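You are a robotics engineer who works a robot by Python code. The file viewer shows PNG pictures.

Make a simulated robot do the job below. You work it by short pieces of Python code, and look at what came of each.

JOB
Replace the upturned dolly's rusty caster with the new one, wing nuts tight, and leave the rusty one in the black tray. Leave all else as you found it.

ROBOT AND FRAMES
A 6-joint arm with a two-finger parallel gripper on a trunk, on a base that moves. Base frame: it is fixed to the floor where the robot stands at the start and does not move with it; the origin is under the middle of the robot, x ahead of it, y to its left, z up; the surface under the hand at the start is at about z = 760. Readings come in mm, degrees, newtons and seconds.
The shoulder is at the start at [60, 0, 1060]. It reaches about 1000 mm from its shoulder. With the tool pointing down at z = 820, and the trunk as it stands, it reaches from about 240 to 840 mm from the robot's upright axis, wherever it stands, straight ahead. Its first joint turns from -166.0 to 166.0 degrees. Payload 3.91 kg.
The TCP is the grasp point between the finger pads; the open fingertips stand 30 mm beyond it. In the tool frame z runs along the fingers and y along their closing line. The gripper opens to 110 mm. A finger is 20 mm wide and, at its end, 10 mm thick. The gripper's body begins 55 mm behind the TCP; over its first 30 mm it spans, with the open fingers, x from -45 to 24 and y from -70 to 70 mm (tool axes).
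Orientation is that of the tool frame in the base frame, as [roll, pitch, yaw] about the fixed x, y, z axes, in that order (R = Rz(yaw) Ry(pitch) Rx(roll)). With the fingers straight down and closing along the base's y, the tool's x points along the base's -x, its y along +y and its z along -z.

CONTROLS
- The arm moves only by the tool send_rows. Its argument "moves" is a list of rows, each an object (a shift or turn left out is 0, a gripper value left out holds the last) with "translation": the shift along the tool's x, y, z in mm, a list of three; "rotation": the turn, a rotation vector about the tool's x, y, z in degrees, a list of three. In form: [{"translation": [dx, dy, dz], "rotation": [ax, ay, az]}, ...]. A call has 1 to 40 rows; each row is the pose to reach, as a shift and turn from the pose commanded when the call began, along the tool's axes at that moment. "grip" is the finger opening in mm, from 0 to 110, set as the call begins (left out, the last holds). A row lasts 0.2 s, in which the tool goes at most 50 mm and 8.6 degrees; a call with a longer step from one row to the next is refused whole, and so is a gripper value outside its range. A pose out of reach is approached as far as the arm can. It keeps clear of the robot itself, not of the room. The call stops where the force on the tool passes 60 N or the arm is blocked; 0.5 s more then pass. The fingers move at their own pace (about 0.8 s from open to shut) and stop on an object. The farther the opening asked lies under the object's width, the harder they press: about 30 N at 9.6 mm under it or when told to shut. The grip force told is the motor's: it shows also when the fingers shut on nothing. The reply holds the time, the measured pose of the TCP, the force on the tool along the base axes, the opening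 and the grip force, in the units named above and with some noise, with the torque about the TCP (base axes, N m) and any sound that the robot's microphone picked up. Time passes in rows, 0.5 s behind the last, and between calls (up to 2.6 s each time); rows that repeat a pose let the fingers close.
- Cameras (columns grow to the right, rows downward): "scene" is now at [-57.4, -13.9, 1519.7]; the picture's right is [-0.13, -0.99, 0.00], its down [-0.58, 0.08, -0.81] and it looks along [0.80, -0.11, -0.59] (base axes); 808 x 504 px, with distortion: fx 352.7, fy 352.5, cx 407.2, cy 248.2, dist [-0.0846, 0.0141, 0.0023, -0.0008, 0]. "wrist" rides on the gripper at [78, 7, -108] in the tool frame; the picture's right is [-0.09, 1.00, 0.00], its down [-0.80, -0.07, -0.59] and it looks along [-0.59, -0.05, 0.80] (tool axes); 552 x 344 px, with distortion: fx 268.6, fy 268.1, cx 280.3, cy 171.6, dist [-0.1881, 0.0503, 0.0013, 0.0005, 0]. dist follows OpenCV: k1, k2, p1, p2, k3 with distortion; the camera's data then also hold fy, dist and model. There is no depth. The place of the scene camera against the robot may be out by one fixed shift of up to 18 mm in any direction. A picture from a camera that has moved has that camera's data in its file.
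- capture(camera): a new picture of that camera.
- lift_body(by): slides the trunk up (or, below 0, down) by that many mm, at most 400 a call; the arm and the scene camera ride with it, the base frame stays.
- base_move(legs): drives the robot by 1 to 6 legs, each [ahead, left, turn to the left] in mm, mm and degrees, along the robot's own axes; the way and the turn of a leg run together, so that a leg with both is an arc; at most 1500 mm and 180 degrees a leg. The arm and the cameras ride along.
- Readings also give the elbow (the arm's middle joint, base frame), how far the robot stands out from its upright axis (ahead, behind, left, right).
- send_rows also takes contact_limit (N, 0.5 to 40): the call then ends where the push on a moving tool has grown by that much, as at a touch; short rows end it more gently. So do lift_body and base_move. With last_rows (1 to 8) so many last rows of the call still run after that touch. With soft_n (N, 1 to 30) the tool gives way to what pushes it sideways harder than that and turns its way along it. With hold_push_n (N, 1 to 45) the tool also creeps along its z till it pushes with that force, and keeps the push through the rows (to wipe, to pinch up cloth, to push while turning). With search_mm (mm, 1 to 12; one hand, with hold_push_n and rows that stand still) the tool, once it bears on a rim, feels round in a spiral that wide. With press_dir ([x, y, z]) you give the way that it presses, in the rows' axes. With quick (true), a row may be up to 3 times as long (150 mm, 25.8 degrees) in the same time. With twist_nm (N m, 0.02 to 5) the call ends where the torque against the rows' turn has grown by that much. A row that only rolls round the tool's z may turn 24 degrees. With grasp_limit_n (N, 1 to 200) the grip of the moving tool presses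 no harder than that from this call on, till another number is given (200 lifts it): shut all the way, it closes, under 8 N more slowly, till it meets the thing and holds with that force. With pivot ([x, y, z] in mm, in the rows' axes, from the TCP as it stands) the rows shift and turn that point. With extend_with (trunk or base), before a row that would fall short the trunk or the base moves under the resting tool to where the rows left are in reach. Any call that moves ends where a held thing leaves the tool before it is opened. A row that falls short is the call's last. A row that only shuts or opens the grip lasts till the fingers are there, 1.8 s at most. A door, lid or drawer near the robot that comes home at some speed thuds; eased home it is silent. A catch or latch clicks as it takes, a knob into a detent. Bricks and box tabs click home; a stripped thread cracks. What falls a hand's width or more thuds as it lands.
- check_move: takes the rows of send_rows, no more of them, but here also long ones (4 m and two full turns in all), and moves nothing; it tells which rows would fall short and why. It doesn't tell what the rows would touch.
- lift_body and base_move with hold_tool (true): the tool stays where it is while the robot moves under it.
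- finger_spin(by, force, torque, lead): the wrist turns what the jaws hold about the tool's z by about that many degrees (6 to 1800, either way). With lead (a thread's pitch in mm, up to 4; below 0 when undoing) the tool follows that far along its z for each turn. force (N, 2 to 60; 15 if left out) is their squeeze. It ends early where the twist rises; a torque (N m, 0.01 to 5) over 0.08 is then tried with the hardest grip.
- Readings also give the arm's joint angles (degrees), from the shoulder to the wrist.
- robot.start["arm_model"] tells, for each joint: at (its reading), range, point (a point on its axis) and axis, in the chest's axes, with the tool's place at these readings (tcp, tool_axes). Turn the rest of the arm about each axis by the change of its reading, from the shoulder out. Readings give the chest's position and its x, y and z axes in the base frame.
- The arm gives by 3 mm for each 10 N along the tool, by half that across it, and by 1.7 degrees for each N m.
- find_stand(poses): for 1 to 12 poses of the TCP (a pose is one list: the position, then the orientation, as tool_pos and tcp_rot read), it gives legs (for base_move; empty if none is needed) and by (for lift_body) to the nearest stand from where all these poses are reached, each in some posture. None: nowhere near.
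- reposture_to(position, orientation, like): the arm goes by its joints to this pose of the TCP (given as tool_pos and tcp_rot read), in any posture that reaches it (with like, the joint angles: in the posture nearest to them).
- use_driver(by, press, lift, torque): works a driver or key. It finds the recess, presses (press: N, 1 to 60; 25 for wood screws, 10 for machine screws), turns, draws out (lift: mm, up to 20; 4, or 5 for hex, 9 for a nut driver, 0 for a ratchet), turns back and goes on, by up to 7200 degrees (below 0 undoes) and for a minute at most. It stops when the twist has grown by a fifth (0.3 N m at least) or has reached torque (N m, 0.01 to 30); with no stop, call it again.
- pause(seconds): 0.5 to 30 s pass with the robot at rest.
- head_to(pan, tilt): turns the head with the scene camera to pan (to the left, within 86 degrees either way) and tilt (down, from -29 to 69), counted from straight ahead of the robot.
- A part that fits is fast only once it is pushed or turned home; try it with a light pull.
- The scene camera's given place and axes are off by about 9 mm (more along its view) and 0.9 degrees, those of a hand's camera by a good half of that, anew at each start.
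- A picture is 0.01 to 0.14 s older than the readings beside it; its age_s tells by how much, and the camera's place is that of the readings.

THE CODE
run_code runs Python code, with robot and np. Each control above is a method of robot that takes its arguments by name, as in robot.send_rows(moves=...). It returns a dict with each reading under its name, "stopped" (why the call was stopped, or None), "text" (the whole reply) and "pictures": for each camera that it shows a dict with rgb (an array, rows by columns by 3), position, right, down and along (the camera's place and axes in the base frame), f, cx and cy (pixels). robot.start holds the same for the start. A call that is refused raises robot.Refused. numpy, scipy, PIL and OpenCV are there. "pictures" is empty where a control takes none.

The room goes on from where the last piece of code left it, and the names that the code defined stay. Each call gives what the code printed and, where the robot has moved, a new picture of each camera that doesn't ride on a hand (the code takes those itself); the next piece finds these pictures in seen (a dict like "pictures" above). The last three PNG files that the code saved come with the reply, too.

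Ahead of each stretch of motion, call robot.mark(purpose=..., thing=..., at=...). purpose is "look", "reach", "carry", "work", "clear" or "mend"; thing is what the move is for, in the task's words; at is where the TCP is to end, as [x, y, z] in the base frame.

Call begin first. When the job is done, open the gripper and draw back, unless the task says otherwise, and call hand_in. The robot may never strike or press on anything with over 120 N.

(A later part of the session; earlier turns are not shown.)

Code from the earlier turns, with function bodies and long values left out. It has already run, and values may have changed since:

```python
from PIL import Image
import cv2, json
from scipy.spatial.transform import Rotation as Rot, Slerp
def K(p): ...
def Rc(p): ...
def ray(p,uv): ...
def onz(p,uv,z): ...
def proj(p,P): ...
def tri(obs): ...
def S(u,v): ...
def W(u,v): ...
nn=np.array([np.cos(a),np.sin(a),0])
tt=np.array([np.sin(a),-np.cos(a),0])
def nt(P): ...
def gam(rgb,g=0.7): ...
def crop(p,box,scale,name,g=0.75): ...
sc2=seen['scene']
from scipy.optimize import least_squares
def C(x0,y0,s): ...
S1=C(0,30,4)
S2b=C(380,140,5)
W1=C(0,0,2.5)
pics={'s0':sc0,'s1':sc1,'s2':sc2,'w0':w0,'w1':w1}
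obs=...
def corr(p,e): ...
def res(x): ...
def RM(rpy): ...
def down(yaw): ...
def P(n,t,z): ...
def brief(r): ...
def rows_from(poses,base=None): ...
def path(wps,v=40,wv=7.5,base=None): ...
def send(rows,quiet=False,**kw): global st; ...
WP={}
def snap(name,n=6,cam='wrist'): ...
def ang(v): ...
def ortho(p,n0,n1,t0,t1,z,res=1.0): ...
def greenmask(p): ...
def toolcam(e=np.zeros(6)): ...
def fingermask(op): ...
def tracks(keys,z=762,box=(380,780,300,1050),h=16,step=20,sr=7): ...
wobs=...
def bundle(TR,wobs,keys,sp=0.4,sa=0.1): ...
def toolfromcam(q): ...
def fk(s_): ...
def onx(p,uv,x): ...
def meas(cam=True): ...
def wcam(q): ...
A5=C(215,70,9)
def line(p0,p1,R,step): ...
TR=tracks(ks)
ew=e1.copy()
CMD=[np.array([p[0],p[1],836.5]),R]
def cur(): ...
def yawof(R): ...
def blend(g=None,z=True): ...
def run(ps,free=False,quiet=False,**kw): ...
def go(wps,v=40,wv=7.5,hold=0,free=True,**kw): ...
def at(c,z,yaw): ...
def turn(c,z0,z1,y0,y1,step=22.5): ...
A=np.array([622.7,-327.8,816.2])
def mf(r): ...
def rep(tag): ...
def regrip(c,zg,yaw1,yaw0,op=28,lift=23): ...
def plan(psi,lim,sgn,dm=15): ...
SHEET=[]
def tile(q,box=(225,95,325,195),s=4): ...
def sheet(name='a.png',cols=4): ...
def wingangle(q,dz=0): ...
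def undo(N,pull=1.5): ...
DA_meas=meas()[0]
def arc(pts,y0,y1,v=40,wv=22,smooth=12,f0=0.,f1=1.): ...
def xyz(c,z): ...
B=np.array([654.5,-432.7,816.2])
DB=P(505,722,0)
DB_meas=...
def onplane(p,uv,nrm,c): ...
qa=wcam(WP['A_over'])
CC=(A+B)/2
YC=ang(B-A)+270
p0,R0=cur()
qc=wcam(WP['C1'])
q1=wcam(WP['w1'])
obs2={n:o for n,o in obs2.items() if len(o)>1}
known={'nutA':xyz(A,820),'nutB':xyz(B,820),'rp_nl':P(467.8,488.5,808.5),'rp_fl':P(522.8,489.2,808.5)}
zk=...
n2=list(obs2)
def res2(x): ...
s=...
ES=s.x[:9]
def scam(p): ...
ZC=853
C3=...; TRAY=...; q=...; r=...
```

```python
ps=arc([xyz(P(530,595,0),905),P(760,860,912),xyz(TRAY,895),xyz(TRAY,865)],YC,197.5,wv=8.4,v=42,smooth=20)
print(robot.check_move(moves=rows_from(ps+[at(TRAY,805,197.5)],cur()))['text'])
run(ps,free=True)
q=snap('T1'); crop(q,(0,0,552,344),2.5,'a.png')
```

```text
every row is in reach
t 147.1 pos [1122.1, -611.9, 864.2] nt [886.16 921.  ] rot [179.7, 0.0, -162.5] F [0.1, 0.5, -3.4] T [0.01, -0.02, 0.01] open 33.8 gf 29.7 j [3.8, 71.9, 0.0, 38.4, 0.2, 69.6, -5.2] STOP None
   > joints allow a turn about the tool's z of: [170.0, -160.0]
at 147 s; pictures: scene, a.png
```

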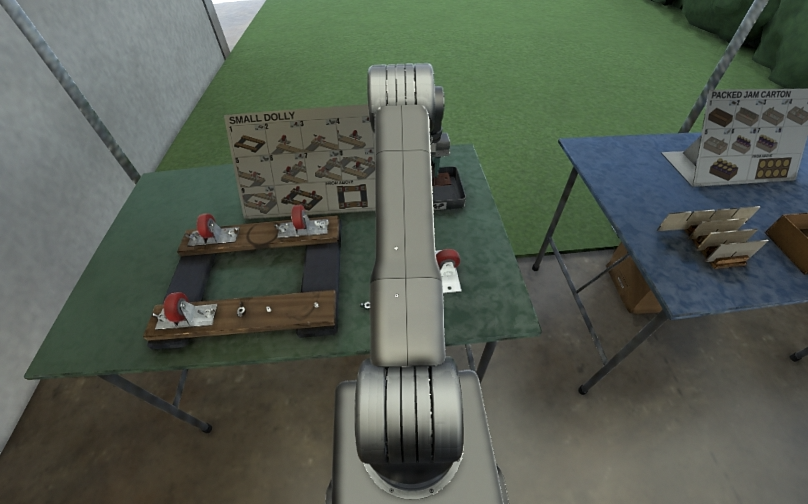

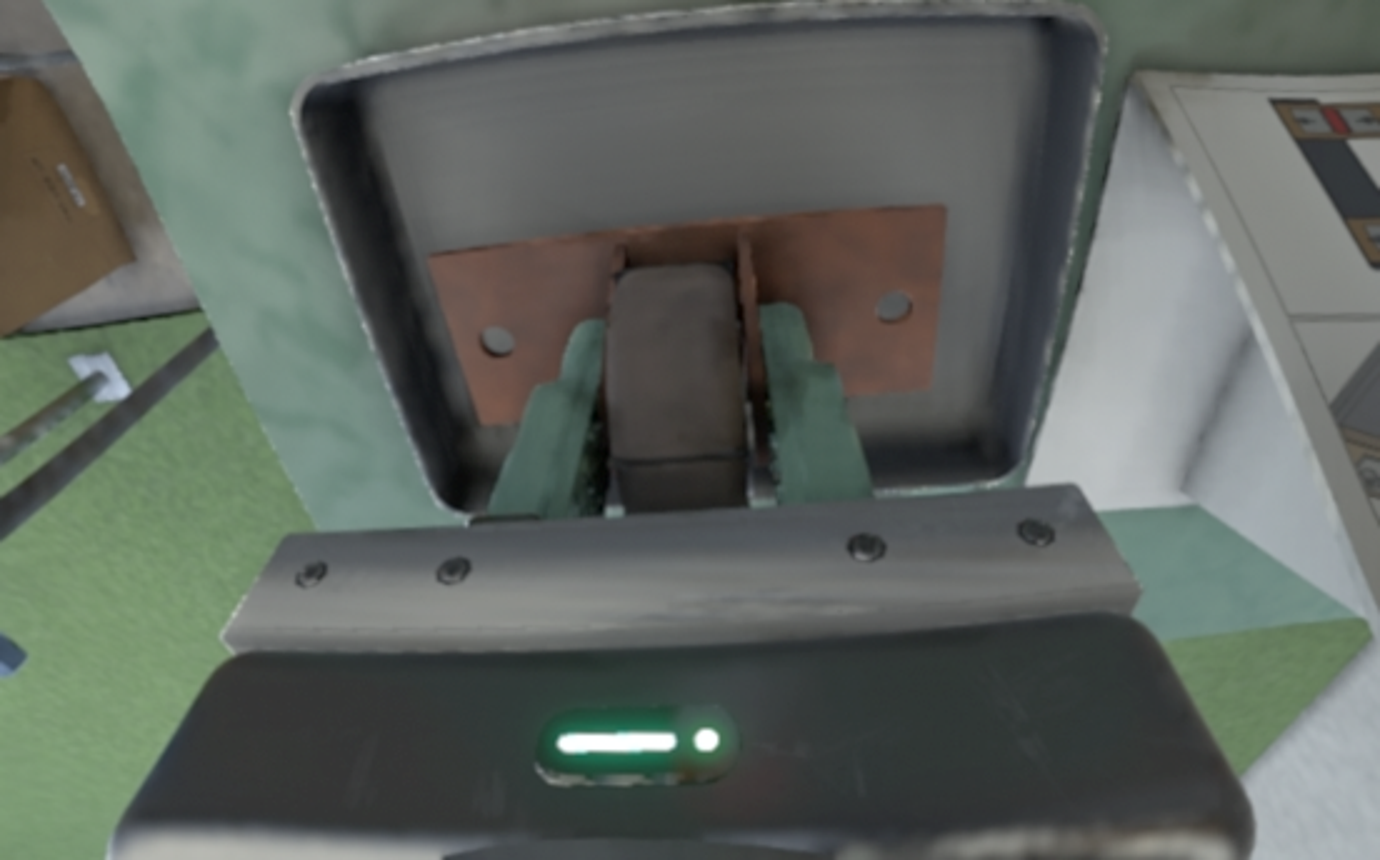

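```python
qt=wcam(WP['T1']); print([nt(onz(qt,W1(*uv),796)) for uv in [(350,280),(1078,250),(700,12),(950,487)]])
go([at(TRAY,822,197.5)],v=22,quiet=True); rep('low')
r=run([at(TRAY,z,197.5) for z in np.arange(819,801,-2.2)],contact_limit=6,quiet=True); rep('set')
if r['stopped']:
    robot.mark(purpose='clear',thing='rusty caster',at=[TRAY[0],TRAY[1],890])
    p0,R0=cur()
    run([(p0,R0)]*3+[at(p0,p0[2]+z,197.5) for z in (12,42,75)],grip=58,free=True,quiet=True); rep('up')
    q=snap('T2'); crop(q,(0,0,552,344),2,'b.png')
    NC=P(592.5,928,0)
    robot.mark(purpose='reach',thing='new caster',at=[NC[0],NC[1],807.5])
    run(arc([P(850,923,898),P(630,928,895),xyz(NC,882)],197.5,287,wv=8.4,smooth=15),free=True)
    q=snap('N1'); crop(q,(0,0,552,344),2.5,'a.png',1)
```

```text
[array([ 871.67, 1025.71,  796.  ]), array([881.17, 804.  , 796.  ]), array([811.45, 911.95, 796.  ]), array([972.53, 833.48, 796.  ])]
low t 148.2 cmd [1122.34 -612.91  821.83] meas [1122.72 -612.94  821.14] rot [179.7, 0.1, -162.5] F [ 0.8 -0.1 -2.4] T [-0.01, 0.0, 0.0] op 33.8 j7 -5.3 None []
set t 150.1 cmd [1121.82 -612.74  811.42] meas [1121.82 -612.74  811.42] rot [-180.0, 0.1, -162.4] F [-0.2  1.2 -0.2] T [-0.09, -0.1, 0.04] op 33.8 j7 -5.2 stopped in row 7: the force on the tool changed by as much as was asked; the commanded pose now lies on the row's line, as far along as the tool got []
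up t 152.2 cmd [1121.93 -612.47  886.5 ] meas [1122.03 -612.21  886.58] rot [179.8, -0.2, -162.7] F [-0.3 -0.4 -0.6] T [-0.01, -0.04, 0.03] op 57.8 j7 -4.9 None []
t 154.9 pos [843.0, -707.6, 882.3] nt [591.2  928.35] rot [-179.8, 0.1, -72.8] F [-0.1, 0.2, -0.2] T [-0.02, -0.01, -0.01] open 57.8 gf 0.1 j [8.3, 43.1, 0.0, 100.9, 0.1, 35.8, -99.3] STOP None
   > joints allow a turn about the tool's z of: [270.0, -70.0]
at 155 s; pictures: scene, b.png, a.png
```

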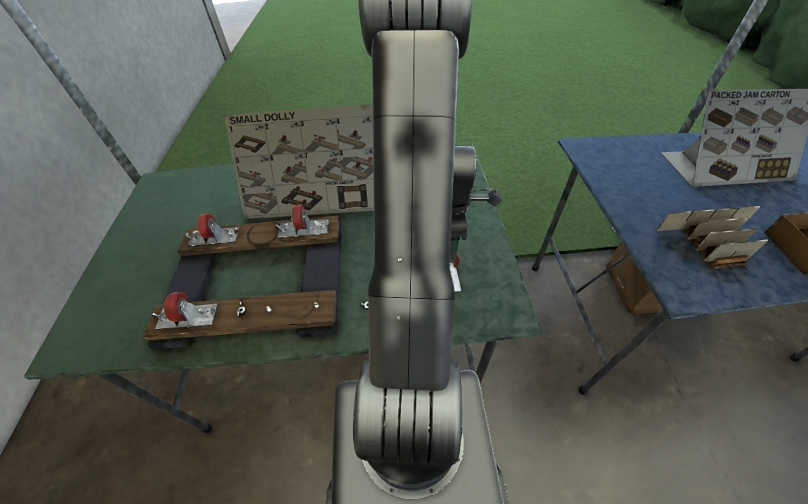

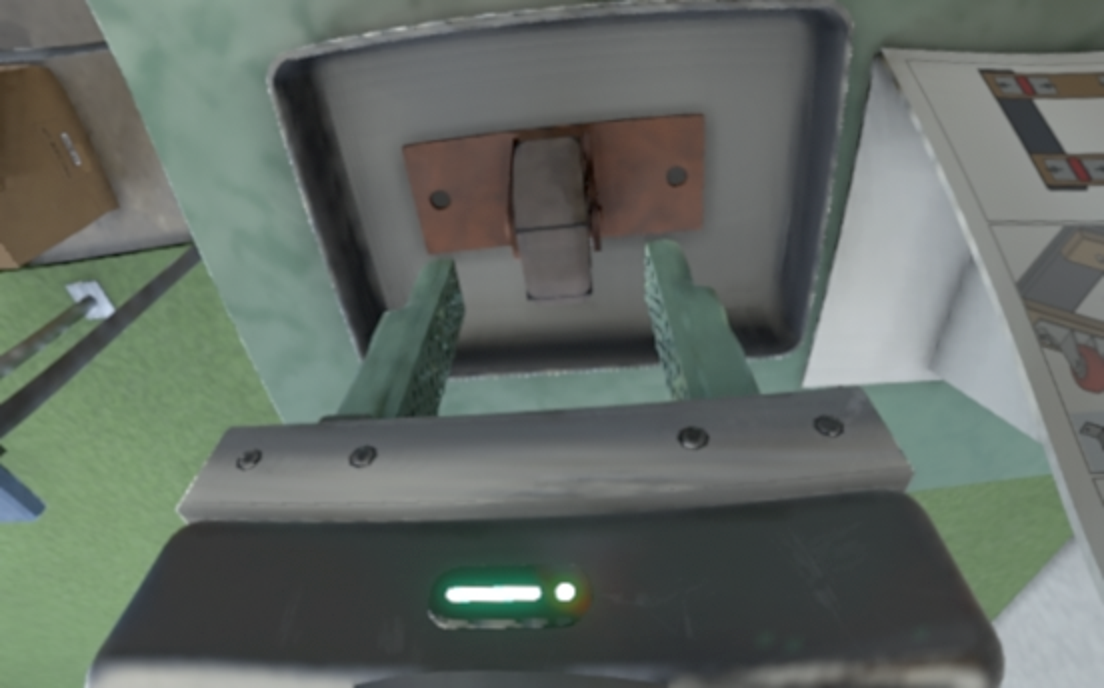

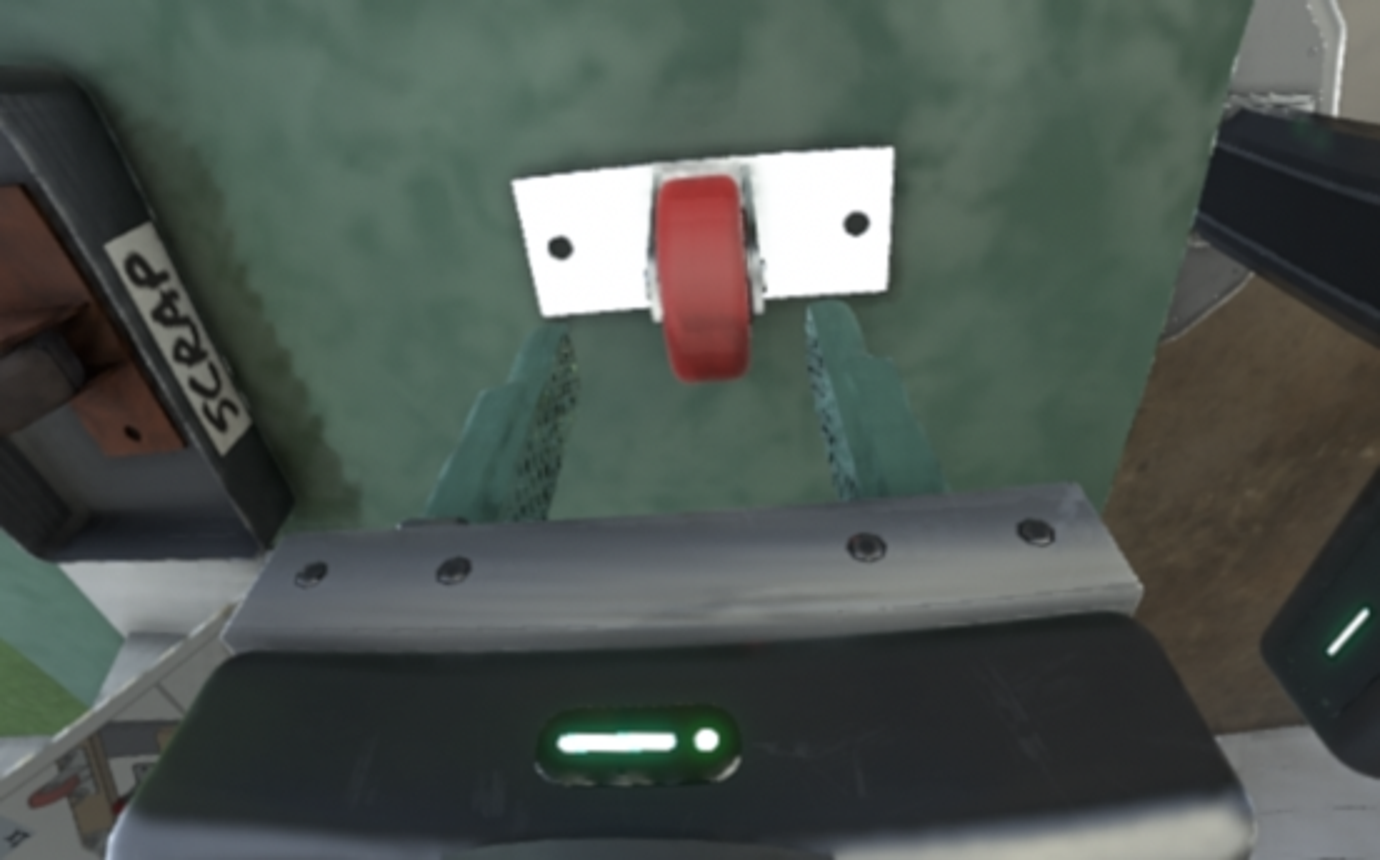

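```python
def blob(q,uv,r=9,dark=True):
    g=q['rgb'].astype(float).mean(2); u,v=uv
    for it in range(3):
        yy,xx=np.mgrid[:g.shape[0],:g.shape[1]]; m=(xx-u)**2+(yy-v)**2<r*r
        lo,hi=np.percentile(g[m],[8,92]); w_=np.clip((g-lo)/(hi-lo),0,1); w_=(1-w_ if dark else w_); w_=np.clip((w_-.3)/.4,0,1)*m
        u,v=(w_*xx).sum()/w_.sum(),(w_*yy).sum()/w_.sum()
    return (u,v)
qn=wcam(WP['N1']); h1=onz(qn,blob(qn,W1(560,247),8),759.5); h2=onz(qn,blob(qn,W1(856,223),8),759.5)
NC=(h1+h2)/2; YN=ang(h1-h2)+270; print(nt(h1),nt(h2),np.linalg.norm(h1-h2),nt(NC),YN)
ZN=807.5
r=go([at(NC,865,YN),at(NC,ZN,YN)],v=25,grip=48,quiet=True); rep('down')
q=snap('N2'); tc=toolcam(ew)
print('new holes',[onz(tc,blob(q,W1(*uv),10),48.5) for uv in ((497,342),(893,307))])
print('old holes',[onz(tc,blob(WP['C4'],W1(*uv),10),48.5) for uv in ((497,342),(893,307))],C3[0],C3[1].as_euler('xyz',True))
crop(q,(0,0,552,344),2.5,'a.png',1)
```

```text
[643.4  926.13 759.5 ] [532.91 925.55 759.5 ] 110.49634684721212 [588.16 925.84 759.5 ] 287.20340887074894
down t 156.3 cmd [ 839.29 -706.04  807.56] meas [ 839.15 -705.78  807.72] rot [179.9, 0.1, -72.9] F [ 0.2  0.2 -0.7] T [0.0, -0.03, -0.02] op 47.5 j7 -98.9 None []
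new holes [array([ -0.64, -55.91,  48.5 ]), array([-0.4 , 55.19, 48.5 ])]
old holes [array([ -3.35, -55.64,  48.5 ]), array([-2.12, 54.74, 48.5 ])] [ 637.65 -380.92  852.87] [ 179.98    0.14 -163.46]
at 156 s; pictures: scene, a.png
```

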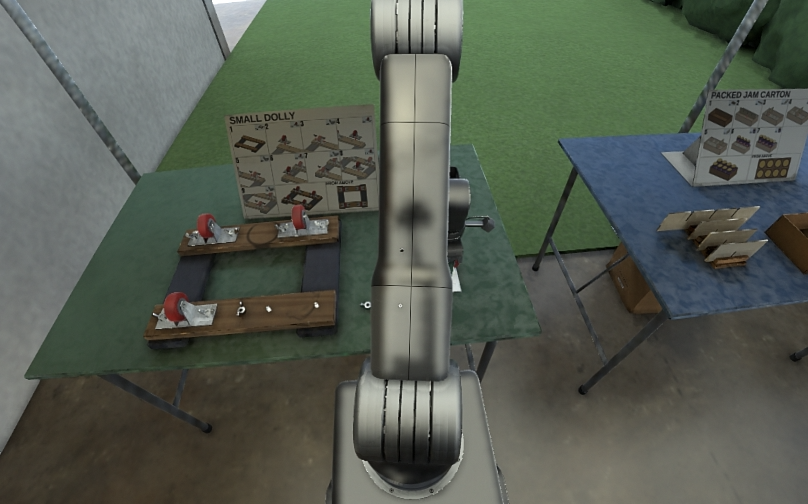

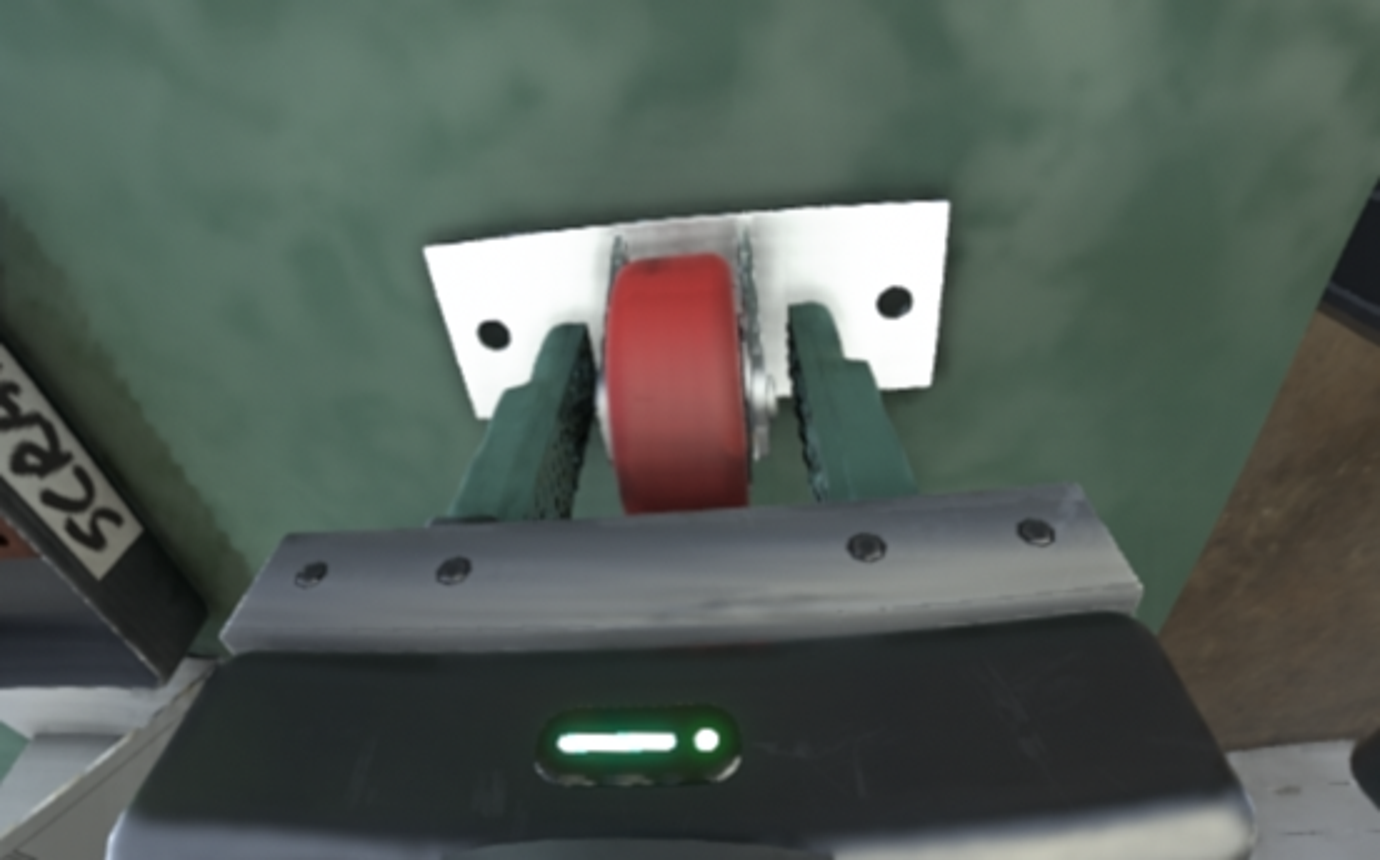

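```python
for k,uvs in (('A_over',[(936,330)]),('A_left',[(906,291)]),('C2',[(901,323),(490,358)]),('C1',[(853,231),(543,260)])):
    qq=wcam(WP[k]); print(k,[onz(qq,W1(*uv),816.2) for uv in uvs])
r=run([at(NC,ZN,YN)]*4,grip=0,quiet=True); rep('grip'); snap('N3')
CP=np.array([638.6,-380.3]); YP=376.9
robot.mark(purpose='carry',thing='new caster (onto the studs)',at=[CP[0],CP[1],853])
run(arc([xyz(NC,850),P(560,830,900),xyz(CC+40*tt,898),xyz(CP,885),xyz(CP,871)],YN,YP,wv=8.4,v=36,smooth=14,f0=0.06,f1=0.92),free=True)
q=snap('N4'); crop(q,(0,0,552,344),2.5,'a.png',1)
def holes(q,name='b.png'):
    Image.fromarray(np.hstack([np.array(Image.fromarray(q['rgb']).crop(b).resize((600,600),Image.BICUBIC)) for b in ((182,118,212,148),(343,105,373,135))])).save(name)
holes(q); print(meas()[0])
```

```text
A_over [array([ 622.85, -326.45,  816.2 ])]
A_left [array([ 622.32, -325.96,  816.2 ])]
C2 [array([ 622.79, -327.22,  816.2 ]), array([ 654.73, -431.12,  816.2 ])]
C1 [array([ 622.98, -327.69,  816.2 ]), array([ 654.88, -431.69,  816.2 ])]
grip t 157.7 cmd [ 839.34 -706.13  807.5 ] meas [ 838.96 -706.34  807.89] rot [179.9, 0.1, -72.9] F [0.24 0.05 2.21] T [-0.15, 0.11, -0.08] op 33.8 j7 -99.0 None []
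t 161.7 pos [639.2, -379.7, 871.9] nt [495.44 554.34] rot [179.9, 0.3, 16.6] F [-0.8, -0.1, -2.2] T [-0.01, -0.01, -0.02] open 33.8 gf 29.9 j [-47.5, 42.2, 0.0, 107.2, 0.1, 30.9, -133.0] STOP None
   > joints allow a turn about the tool's z of: [300.0, -40.0]
[ 638.81 -379.53  872.12]
at 162 s; pictures: scene, a.png, b.png
```

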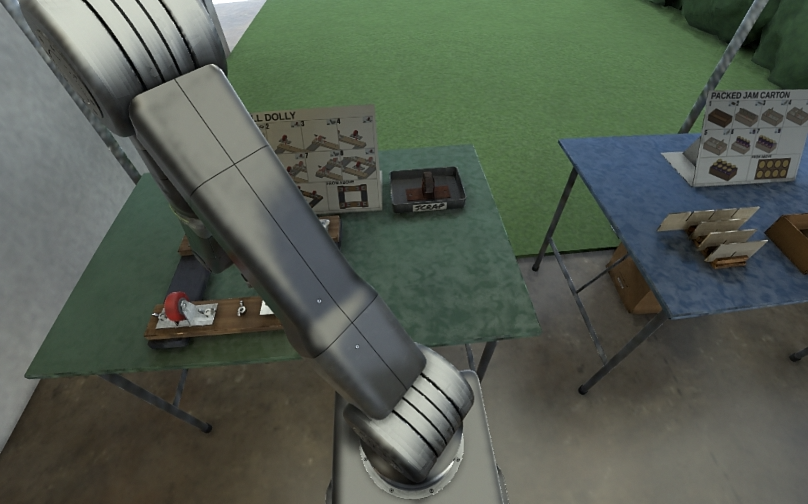

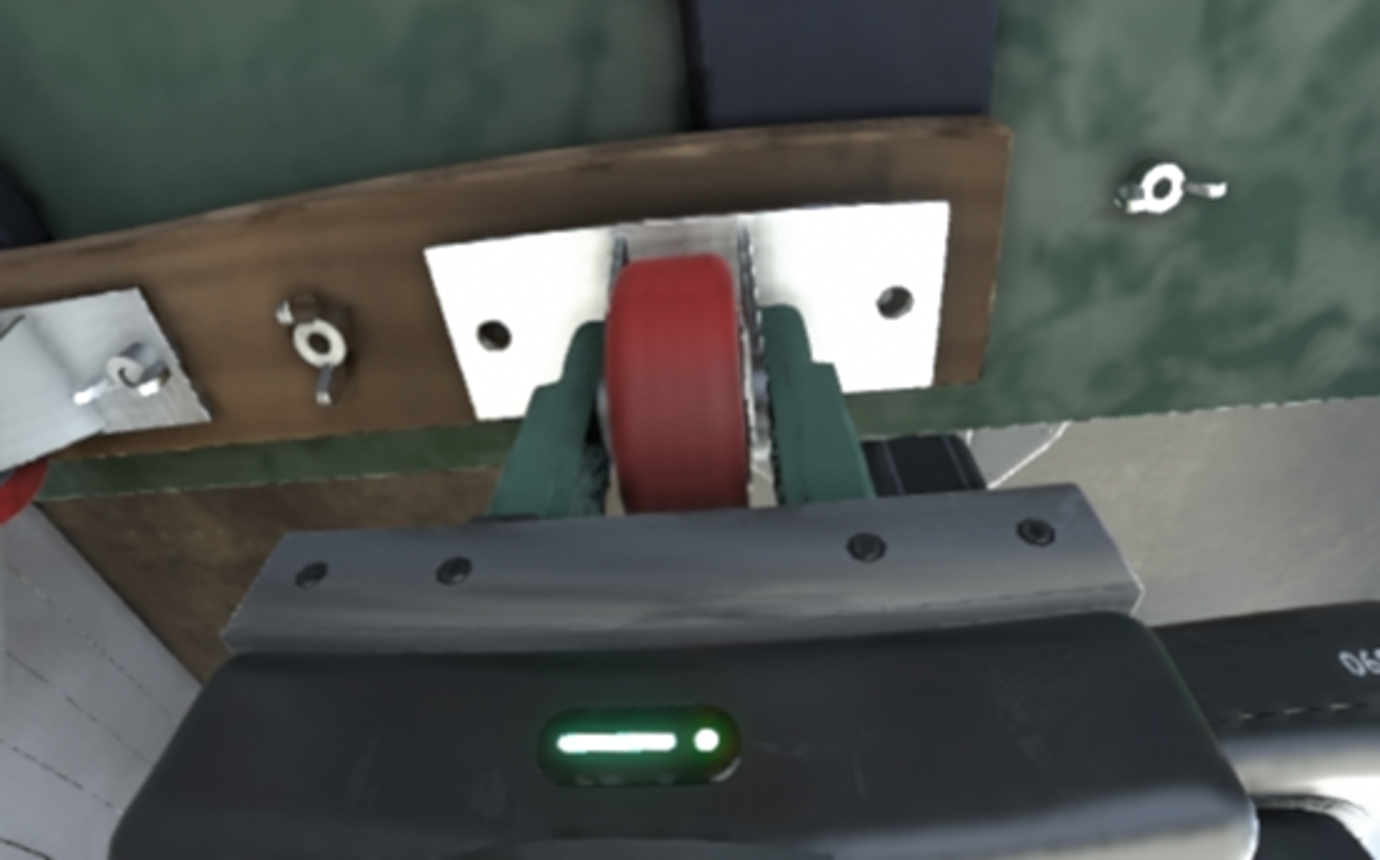

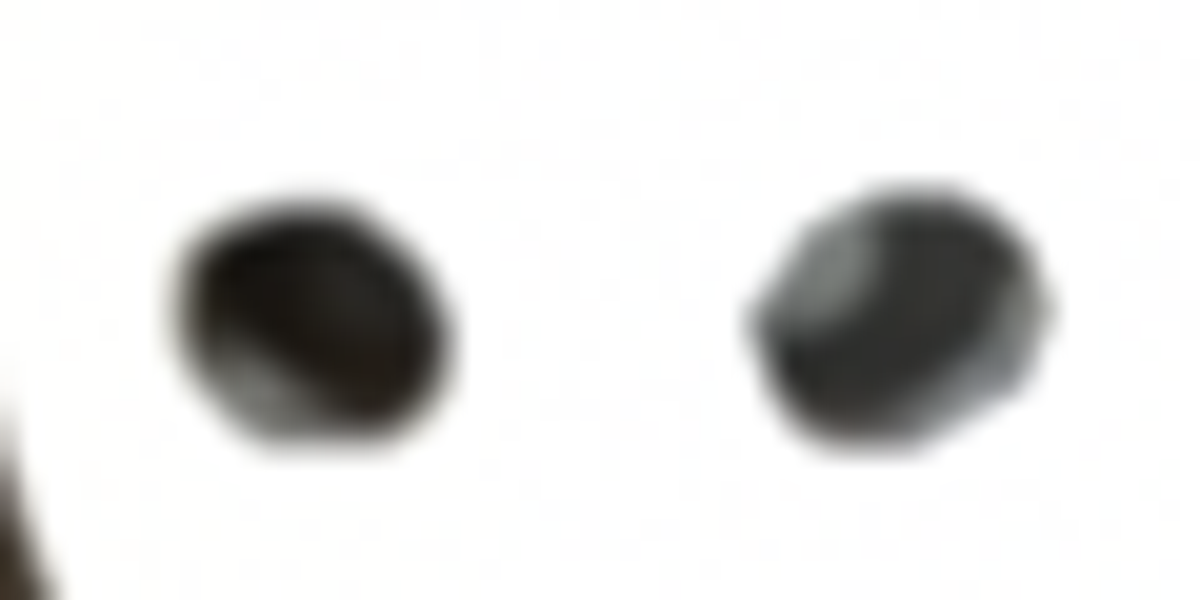

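```python
def show(k,uvs,r=14,s=12,g=1):
    q=WP[k]; T=[]
    for uv in uvs:
        x0,y0=int(uv[0])-r,int(uv[1])-r
        im=np.array(Image.fromarray(gam(q['rgb'],g)).crop((x0,y0,x0+2*r,y0+2*r)).resize((2*r*s,2*r*s),Image.BICUBIC))
        cv2.drawMarker(im,(int((uv[0]-x0+.5)*s),int((uv[1]-y0+.5)*s)),(255,0,0),cv2.MARKER_CROSS,20,1); T.append(im)
    return T
L={'N4':[((319,343),813.2),((1162,188),767.7)],'C2':[((1119,311),813.2),((256,356),767.7)],'C1':[((1023,222),813.2),((335,278),767.7)],'A_left':[((684,298),813.2)]}
T=[]
for k,l in L.items():
    qq=wcam(WP[k]); uvs=[blob(qq,W1(*uv),(6.5 if k in('C2','A_left','N4') else 5.5) if z>800 else 5) for uv,z in l]; T+=show(k,uvs)
    print(k,[onz(qq,uv,z) for uv,(_,z) in zip(uvs,l)])
qq=wcam(WP['N4']); zt=qq['tool'][0][2]-47.8
print('holes',[onz(qq,blob(qq,W1(*uv),10),zt) for uv in ((494,335),(895,301))])
T+=show('C2',[W1(901,323),W1(490,358)])+show('C1',[W1(853,231),W1(543,260)])+show('A_left',[W1(906,291)])
SHEET.extend(T); sheet()
```

```text
N4 [array([ 602.94, -266.87,  813.2 ]), array([ 697.63, -535.71,  767.7 ])]
C2 [array([ 605.75, -266.79,  813.2 ]), array([ 701.46, -536.46,  767.7 ])]
C1 [array([ 605.49, -267.65,  813.2 ]), array([ 700.78, -536.9 ,  767.7 ])]
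A_left [array([ 604.58, -266.66,  813.2 ])]
holes [array([ 622.38, -326.6 ,  824.32]), array([ 654.34, -432.54,  824.32])]
at 162 s; pictures: a.png
```

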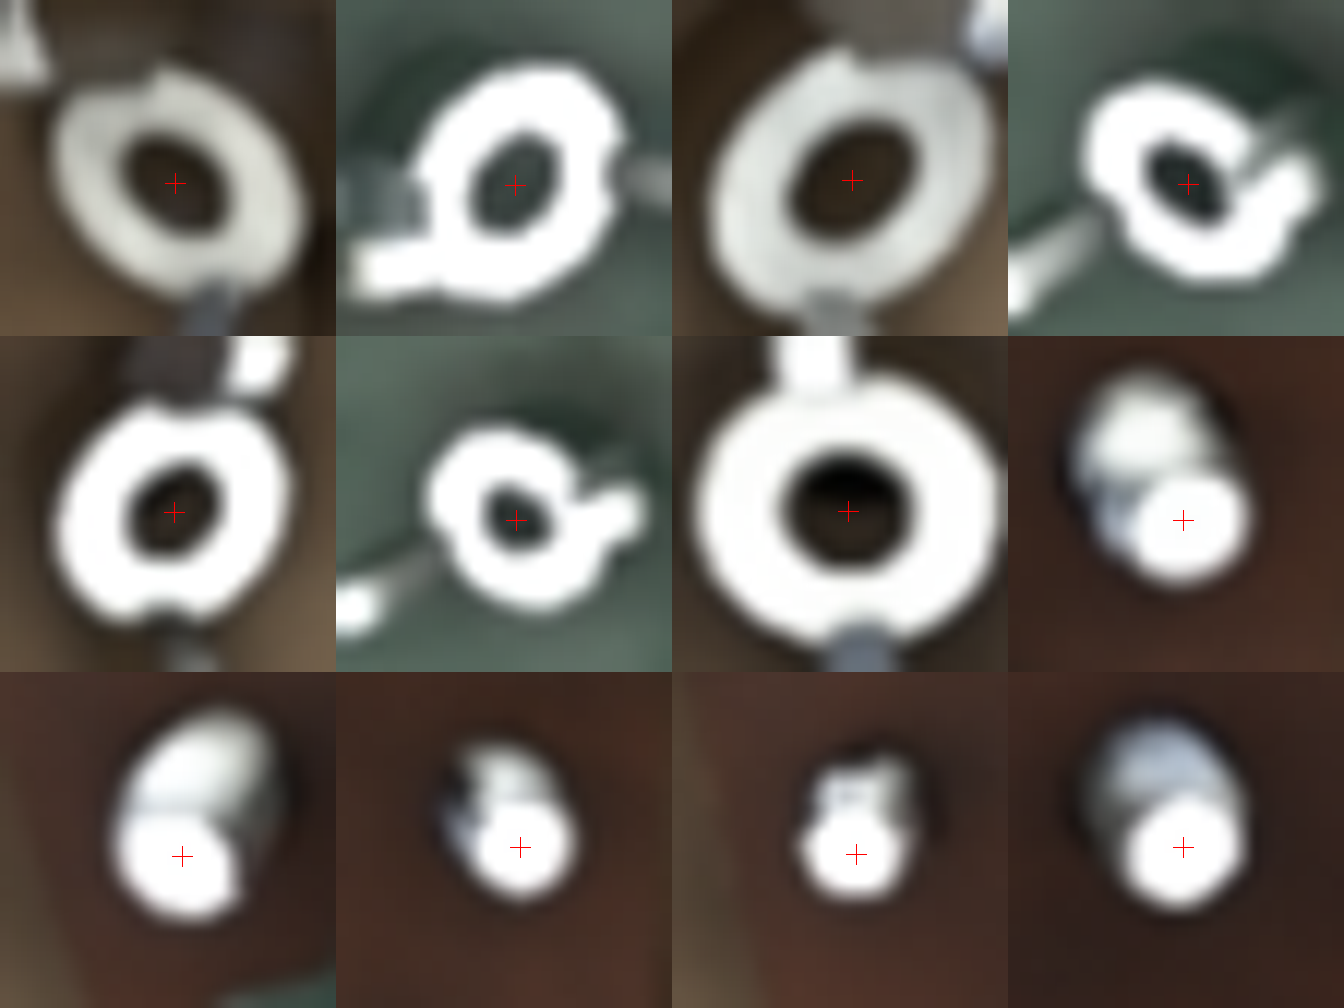

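```python
q=snap('N4',24)
def holes(q,name='b.png',gain=3.2):
    Image.fromarray(np.hstack([np.array(Image.fromarray(np.clip(q['rgb']*gain,0,255).astype(np.uint8)).crop(b).resize((600,600),Image.BICUBIC)) for b in ((188,124,208,144),(348,110,368,130))])).save(name)
holes(q)
def bl(k,uv,r): return blob(WP[k],W1(*uv),r)
def corner(k,uv):
    g=cv2.cvtColor(WP[k]['rgb'],cv2.COLOR_RGB2GRAY); c=np.array([[W1(*uv)]],np.float32)
    return tuple(cv2.cornerSubPix(g,c,(4,4),(-1,-1),(3,50,0.01))[0,0].astype(float))
wo=dict(wobs); wo.pop('fkn');wo.pop('fkf')
wo['B']=dict(wo['B'],B1=A5(560,516))
wo['nA']={'N4':bl('N4',(319,343),6.5),'C2':bl('C2',(1119,311),7),'C1':bl('C1',(1023,222),5.5),'A_left':bl('A_left',(684,298),7.5),'C4':bl('C4',(1091,272),6.5)}
wo['nB']={'N4':bl('N4',(1162,188),5),'C2':bl('C2',(256,356),5),'C1':bl('C1',(335,278),4.5),'C4':bl('C4',(282,326),4.5),'B_left':blob(WP['B_left'],C(215,70,6)(368,322),7.5)}
wo['sA']={'C2':W1(900,325),'C1':W1(853,231),'A_left':W1(906,292),'A_over':C(215,70,6)(957,375)}
wo['sB']={'C2':W1(490,360),'C1':W1(543,260)}
wo['lc_f']={'N4':corner('N4',(138,288)),'C2':corner('C2',(1273,367)),'C1':corner('C1',(1160,275)),'C4':corner('C4',(1239,331)),'A_left':corner('A_left',(450,225)),'A_over':corner('A_over',(428,255)),}
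wo['lc_n']={'N4':corner('N4',(212,420)),'C2':corner('C2',(1341,196)),'C1':corner('C1',(1189,136)),'C4':corner('C4',(1292,169)),'A_left':corner('A_left',(496,387)),'A_over':corner('A_over',(482,430)),'w10':corner('w10',(200,212))}
wo['pnl']=dict(wo['pnl'],C2=W1(945,209),C1=W1(885,144),A_left=W1(855,359),A_over=W1(877,401))
wo['pfl']=dict(wo['pfl'],C2=W1(931,389),C1=W1(882,288),A_left=W1(861,187),A_over=W1(887,214))
ks=['w1','w2','w3','w4','w5','w6','w10','B1','A_over','A_left','B_left','C1','C2','C4','N4']
RAW={k:WP[k] for k in ks}
ew_keep=ew.copy(); ew=np.zeros(6); FU={k:wcam(RAW[k]) for k in ks}; ew=ew_keep
WP.update(FU)
try: e2,XX,Q=bundle(TR,wo,ks,sp=0.5,sa=0.1)
finally: WP.update(RAW)
print('stud spacing',np.linalg.norm(XX['sA'][0]-XX['sB'][0]))
qq=Q['N4']
for zt in (824,825,826,827):
    hs=[onz(qq,blob(qq,W1(*uv),10),zt) for uv in ((494,335),(895,301))]; print(zt,[nt(h) for h in hs],np.linalg.norm(hs[0]-hs[1]))
print((proj(qq,XX['sA'][0])-[188,124]+.5)*30,(proj(qq,XX['sB'][0])-[348,110]+.5)*30+[600,0])
```

```text
e [  4.39   1.95  -9.07   0.32  -0.57   0.1  758.72   9.72] sd [0.46 0.48 0.68 0.12 0.13 0.12 1.21 0.32] rms 0.7822822260989858 fing [ 0.5  -0.41 -0.89  0.24 -0.01  0.1  -0.83  1.33  0.37 -0.08 -1.23  1.08]
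[[-0.28 -0.46  0.05  0.08  0.01  0.11]
 [ 0.73 -0.09 -0.26 -0.   -0.11 -0.03]
 [ 0.68 -0.25  0.35  0.01  0.06 -0.17]
 [-0.33  0.2  -0.23  0.01 -0.01  0.01]
 [-0.13 -0.26 -0.31  0.03  0.03  0.02]
 [ 0.12  0.3  -0.19 -0.02  0.06 -0.01]
 [-0.25 -0.15 -0.28  0.03 -0.05  0.  ]
 [ 0.03 -0.28 -0.05  0.04  0.    0.  ]
 [ 0.04  0.44  0.21 -0.05  0.   -0.02]
 [ 0.46  0.11  0.18 -0.02  0.06  0.04]
 [ 0.19  0.23  0.05 -0.03  0.02  0.  ]
 [-0.18  0.1   0.13 -0.03  0.01 -0.04]
 [-0.3  -0.2   0.12  0.   -0.07  0.01]
 [-0.16 -0.08  0.36  0.01 -0.04  0.03]
 [ 0.48 -0.33 -0.85  0.07  0.07  0.02]]
A [ 622.73 -327.2   817.16] [495.52 499.32 817.16] [0.09, 0.13, 0.25, 0.1, 0.12]
B [ 654.45 -432.12  816.88] [494.22 608.92 816.88] [0.22, 0.22, 0.1]
pnl [ 593.31 -323.67  807.17] [468.52 487.1  807.17] [0.52, 0.18, 0.07, 0.32, 0.16, 0.39, 0.24, 0.31]
pfl [ 645.13 -307.49  807.6 ] [522.81 487.25 807.6 ] [0.42, 0.15, 0.14, 0.35, 0.53, 0.28, 0.25]
nh2 [ 788.07 -721.72  760.79] [534.57 925.29 760.79] [0.37, 0.37]
nA [ 605.35 -267.42  814.28] [496.92 437.08 814.28] [0.2, 0.05, 0.2, 0.07, 0.06]
nB [ 699.21 -536.69  769.44] [505.46 722.11 769.44] [0.24, 0.01, 0.09, 0.1, 0.11]
sA [ 622.58 -327.35  816.75] [495.33 499.41 816.75] [0.48, 0.31, 0.4, 0.39]
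sB [ 654.29 -431.81  816.96] [494.16 608.57 816.96] [0.08, 0.08]
lc_f [ 612.08 -198.66  808.29] [524.01 373.52 808.29] [0.13, 0.26, 0.11, 0.31, 0.06, 0.08]
lc_n [ 559.88 -214.18  808.02] [469.56 372.63 808.02] [0.21, 0.41, 0.18, 0.22, 0.15, 0.09, 0.15]
stud spacing 109.16638564801687
824 [array([496.44, 499.02, 824.  ]), array([494.53, 610.81, 824.  ])] 111.80232478974544
825 [array([496.93, 499.44, 825.  ]), array([495.03, 610.54, 825.  ])] 111.1253671914272
826 [array([497.42, 499.85, 826.  ]), array([495.54, 610.28, 826.  ])] 110.44840959310895
827 [array([497.92, 500.26, 827.  ]), array([496.04, 610.02, 827.  ])] 109.77145199479072
[[394.44 203.11]] [[732.99 222.49]]
at 162 s; pictures: b.png
```

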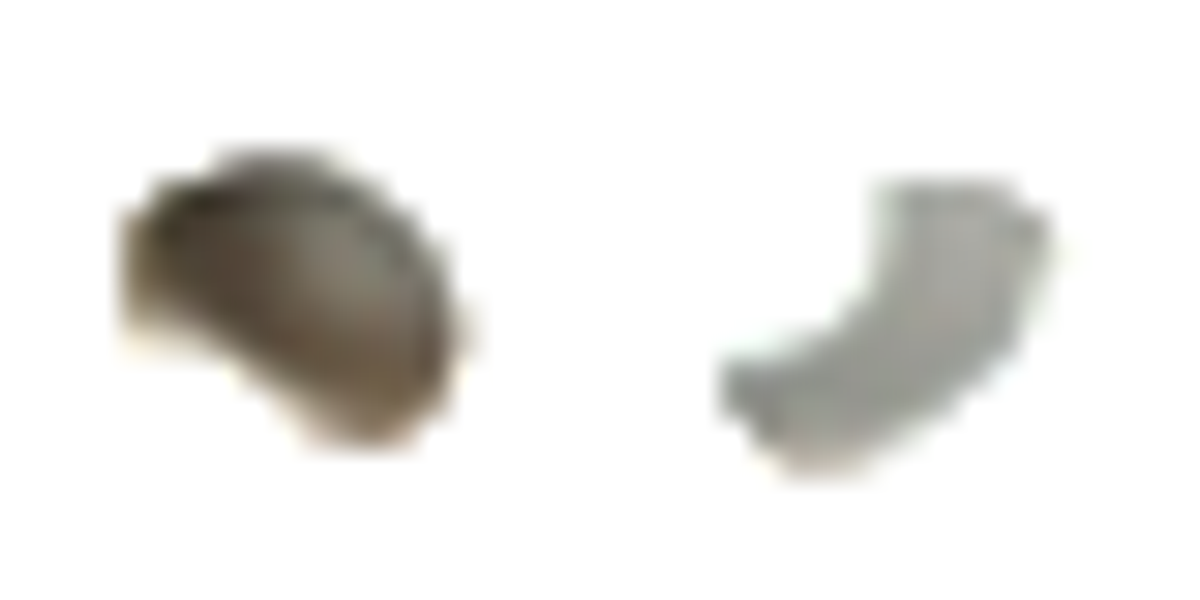

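```python
ew=e2.copy()
CP=CMD[0]-1.6*nn-0.7*tt; YP=360+yawof(CMD[1])+0.4; print(CP,YP)
r=run([at(CP,z,YP) for z in (869.5,868,866,864,862,860,858,856,854,852.5,851,849.5)],contact_limit=7,quiet=True); rep('set')
q=snap('N5'); crop(q,(0,0,552,344),2.5,'a.png',1); holes(q,gain=1)
```

```text
[ 636.91 -379.96  871.22] 377.25347944725564
set t 164.7 cmd [ 637.5  -379.92  852.59] meas [ 637.5  -379.92  852.59] rot [179.8, 0.3, 17.0] F [-1.5 -1.4 -0.7] T [0.05, 0.05, -0.04] op 33.8 j7 -133.2 stopped in row 12: the force on the tool changed by as much as was asked; the commanded pose now lies on the row's line, as far along as the tool got []
at 165 s; pictures: scene, a.png, b.png
```

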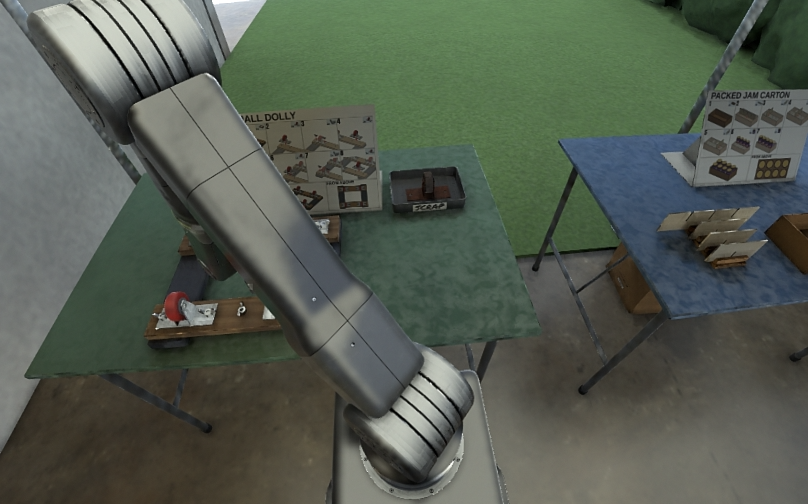

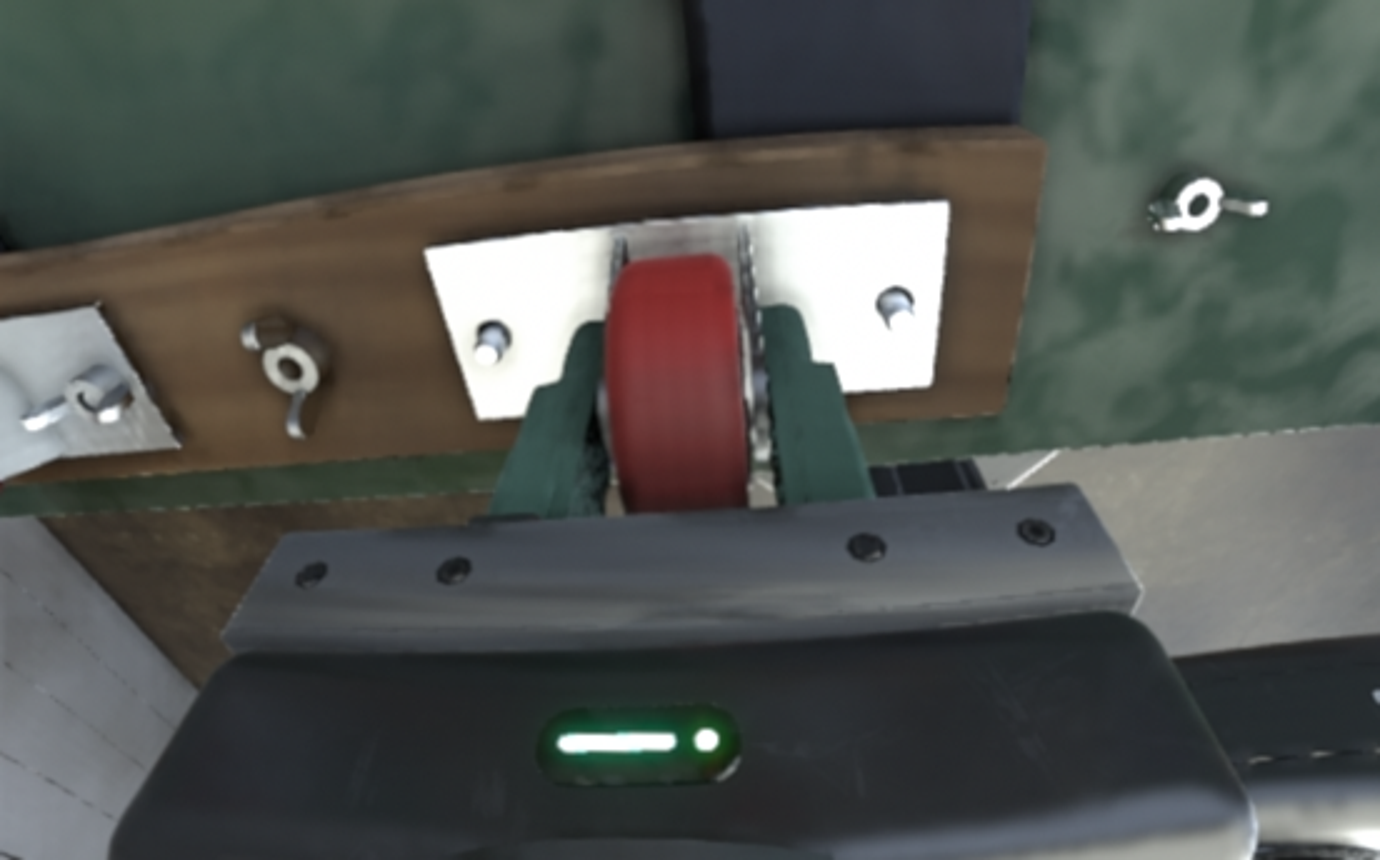

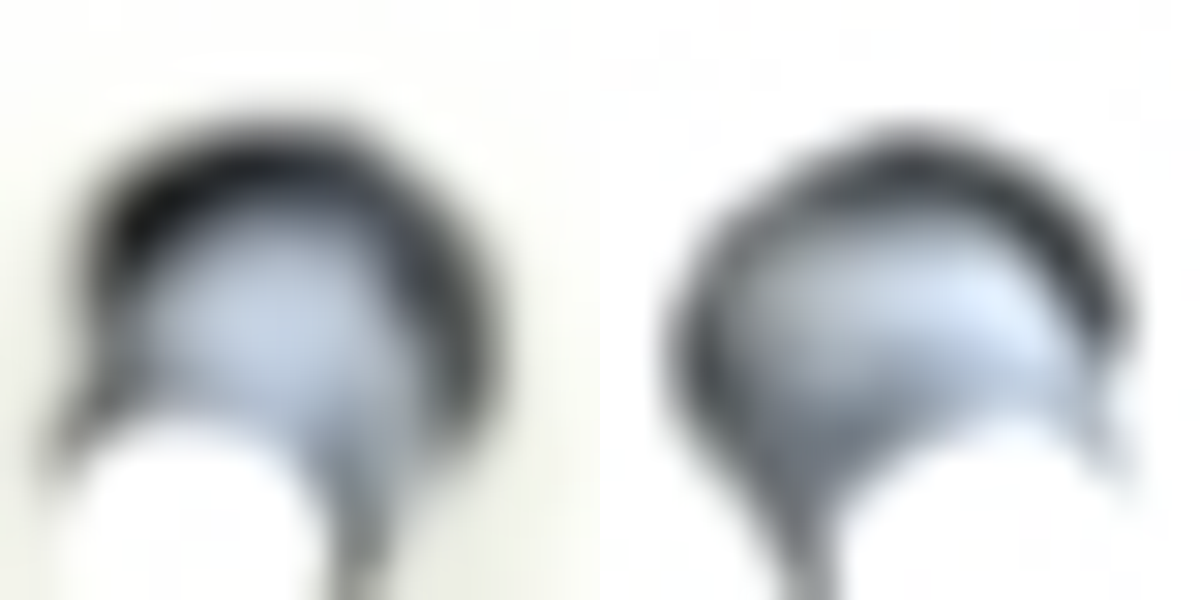

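```python
nA=XX['nA'][0]; nB=XX['nB'][0]; A=np.array([622.65,-327.4,817]); B=np.array([654.3,-432.3,817])
robot.mark(purpose='clear',thing='new caster',at=[CP[0],CP[1],925])
p0,R0=cur(); y_=360+yawof(R0)
run([(p0,R0)]*3+[at(p0,p0[2]+z,y_) for z in (12,40)],grip=52,free=True,quiet=True); rep('up')
robot.mark(purpose='reach',thing='inner wing nut',at=[nA[0],nA[1],838.2])
run(arc([xyz(p0,930),xyz(nA+25*tt,925),xyz(nA,890),xyz(nA,868)],y_,377,wv=8.4,v=36,smooth=9),free=True,quiet=True); rep('over')
q=snap('A5'); qq=wcam(q); nA2=onz(qq,bl('A5',(684,300),7.5),814.3); print(nA,nA2)
crop(q,(0,0,552,344),2.5,'a.png',1)
```

```text
up t 166.6 cmd [ 637.53 -379.73  892.42] meas [ 637.55 -379.55  892.26] rot [179.8, 0.3, 17.0] F [ 0.2 -1.4  0.8] T [0.01, -0.01, 0.0] op 52.1 j7 -133.1 None []
over t 168.5 cmd [ 605.18 -267.39  868.6 ] meas [ 604.84 -267.32  869.79] rot [-179.8, -0.3, 17.0] F [-1.2  0.2  0.5] T [-0.02, 0.01, -0.01] op 52.1 j7 -123.3 None []
[ 605.35 -267.42  814.28] [ 604.84 -267.25  814.3 ]
at 168 s; pictures: scene, a.png
```

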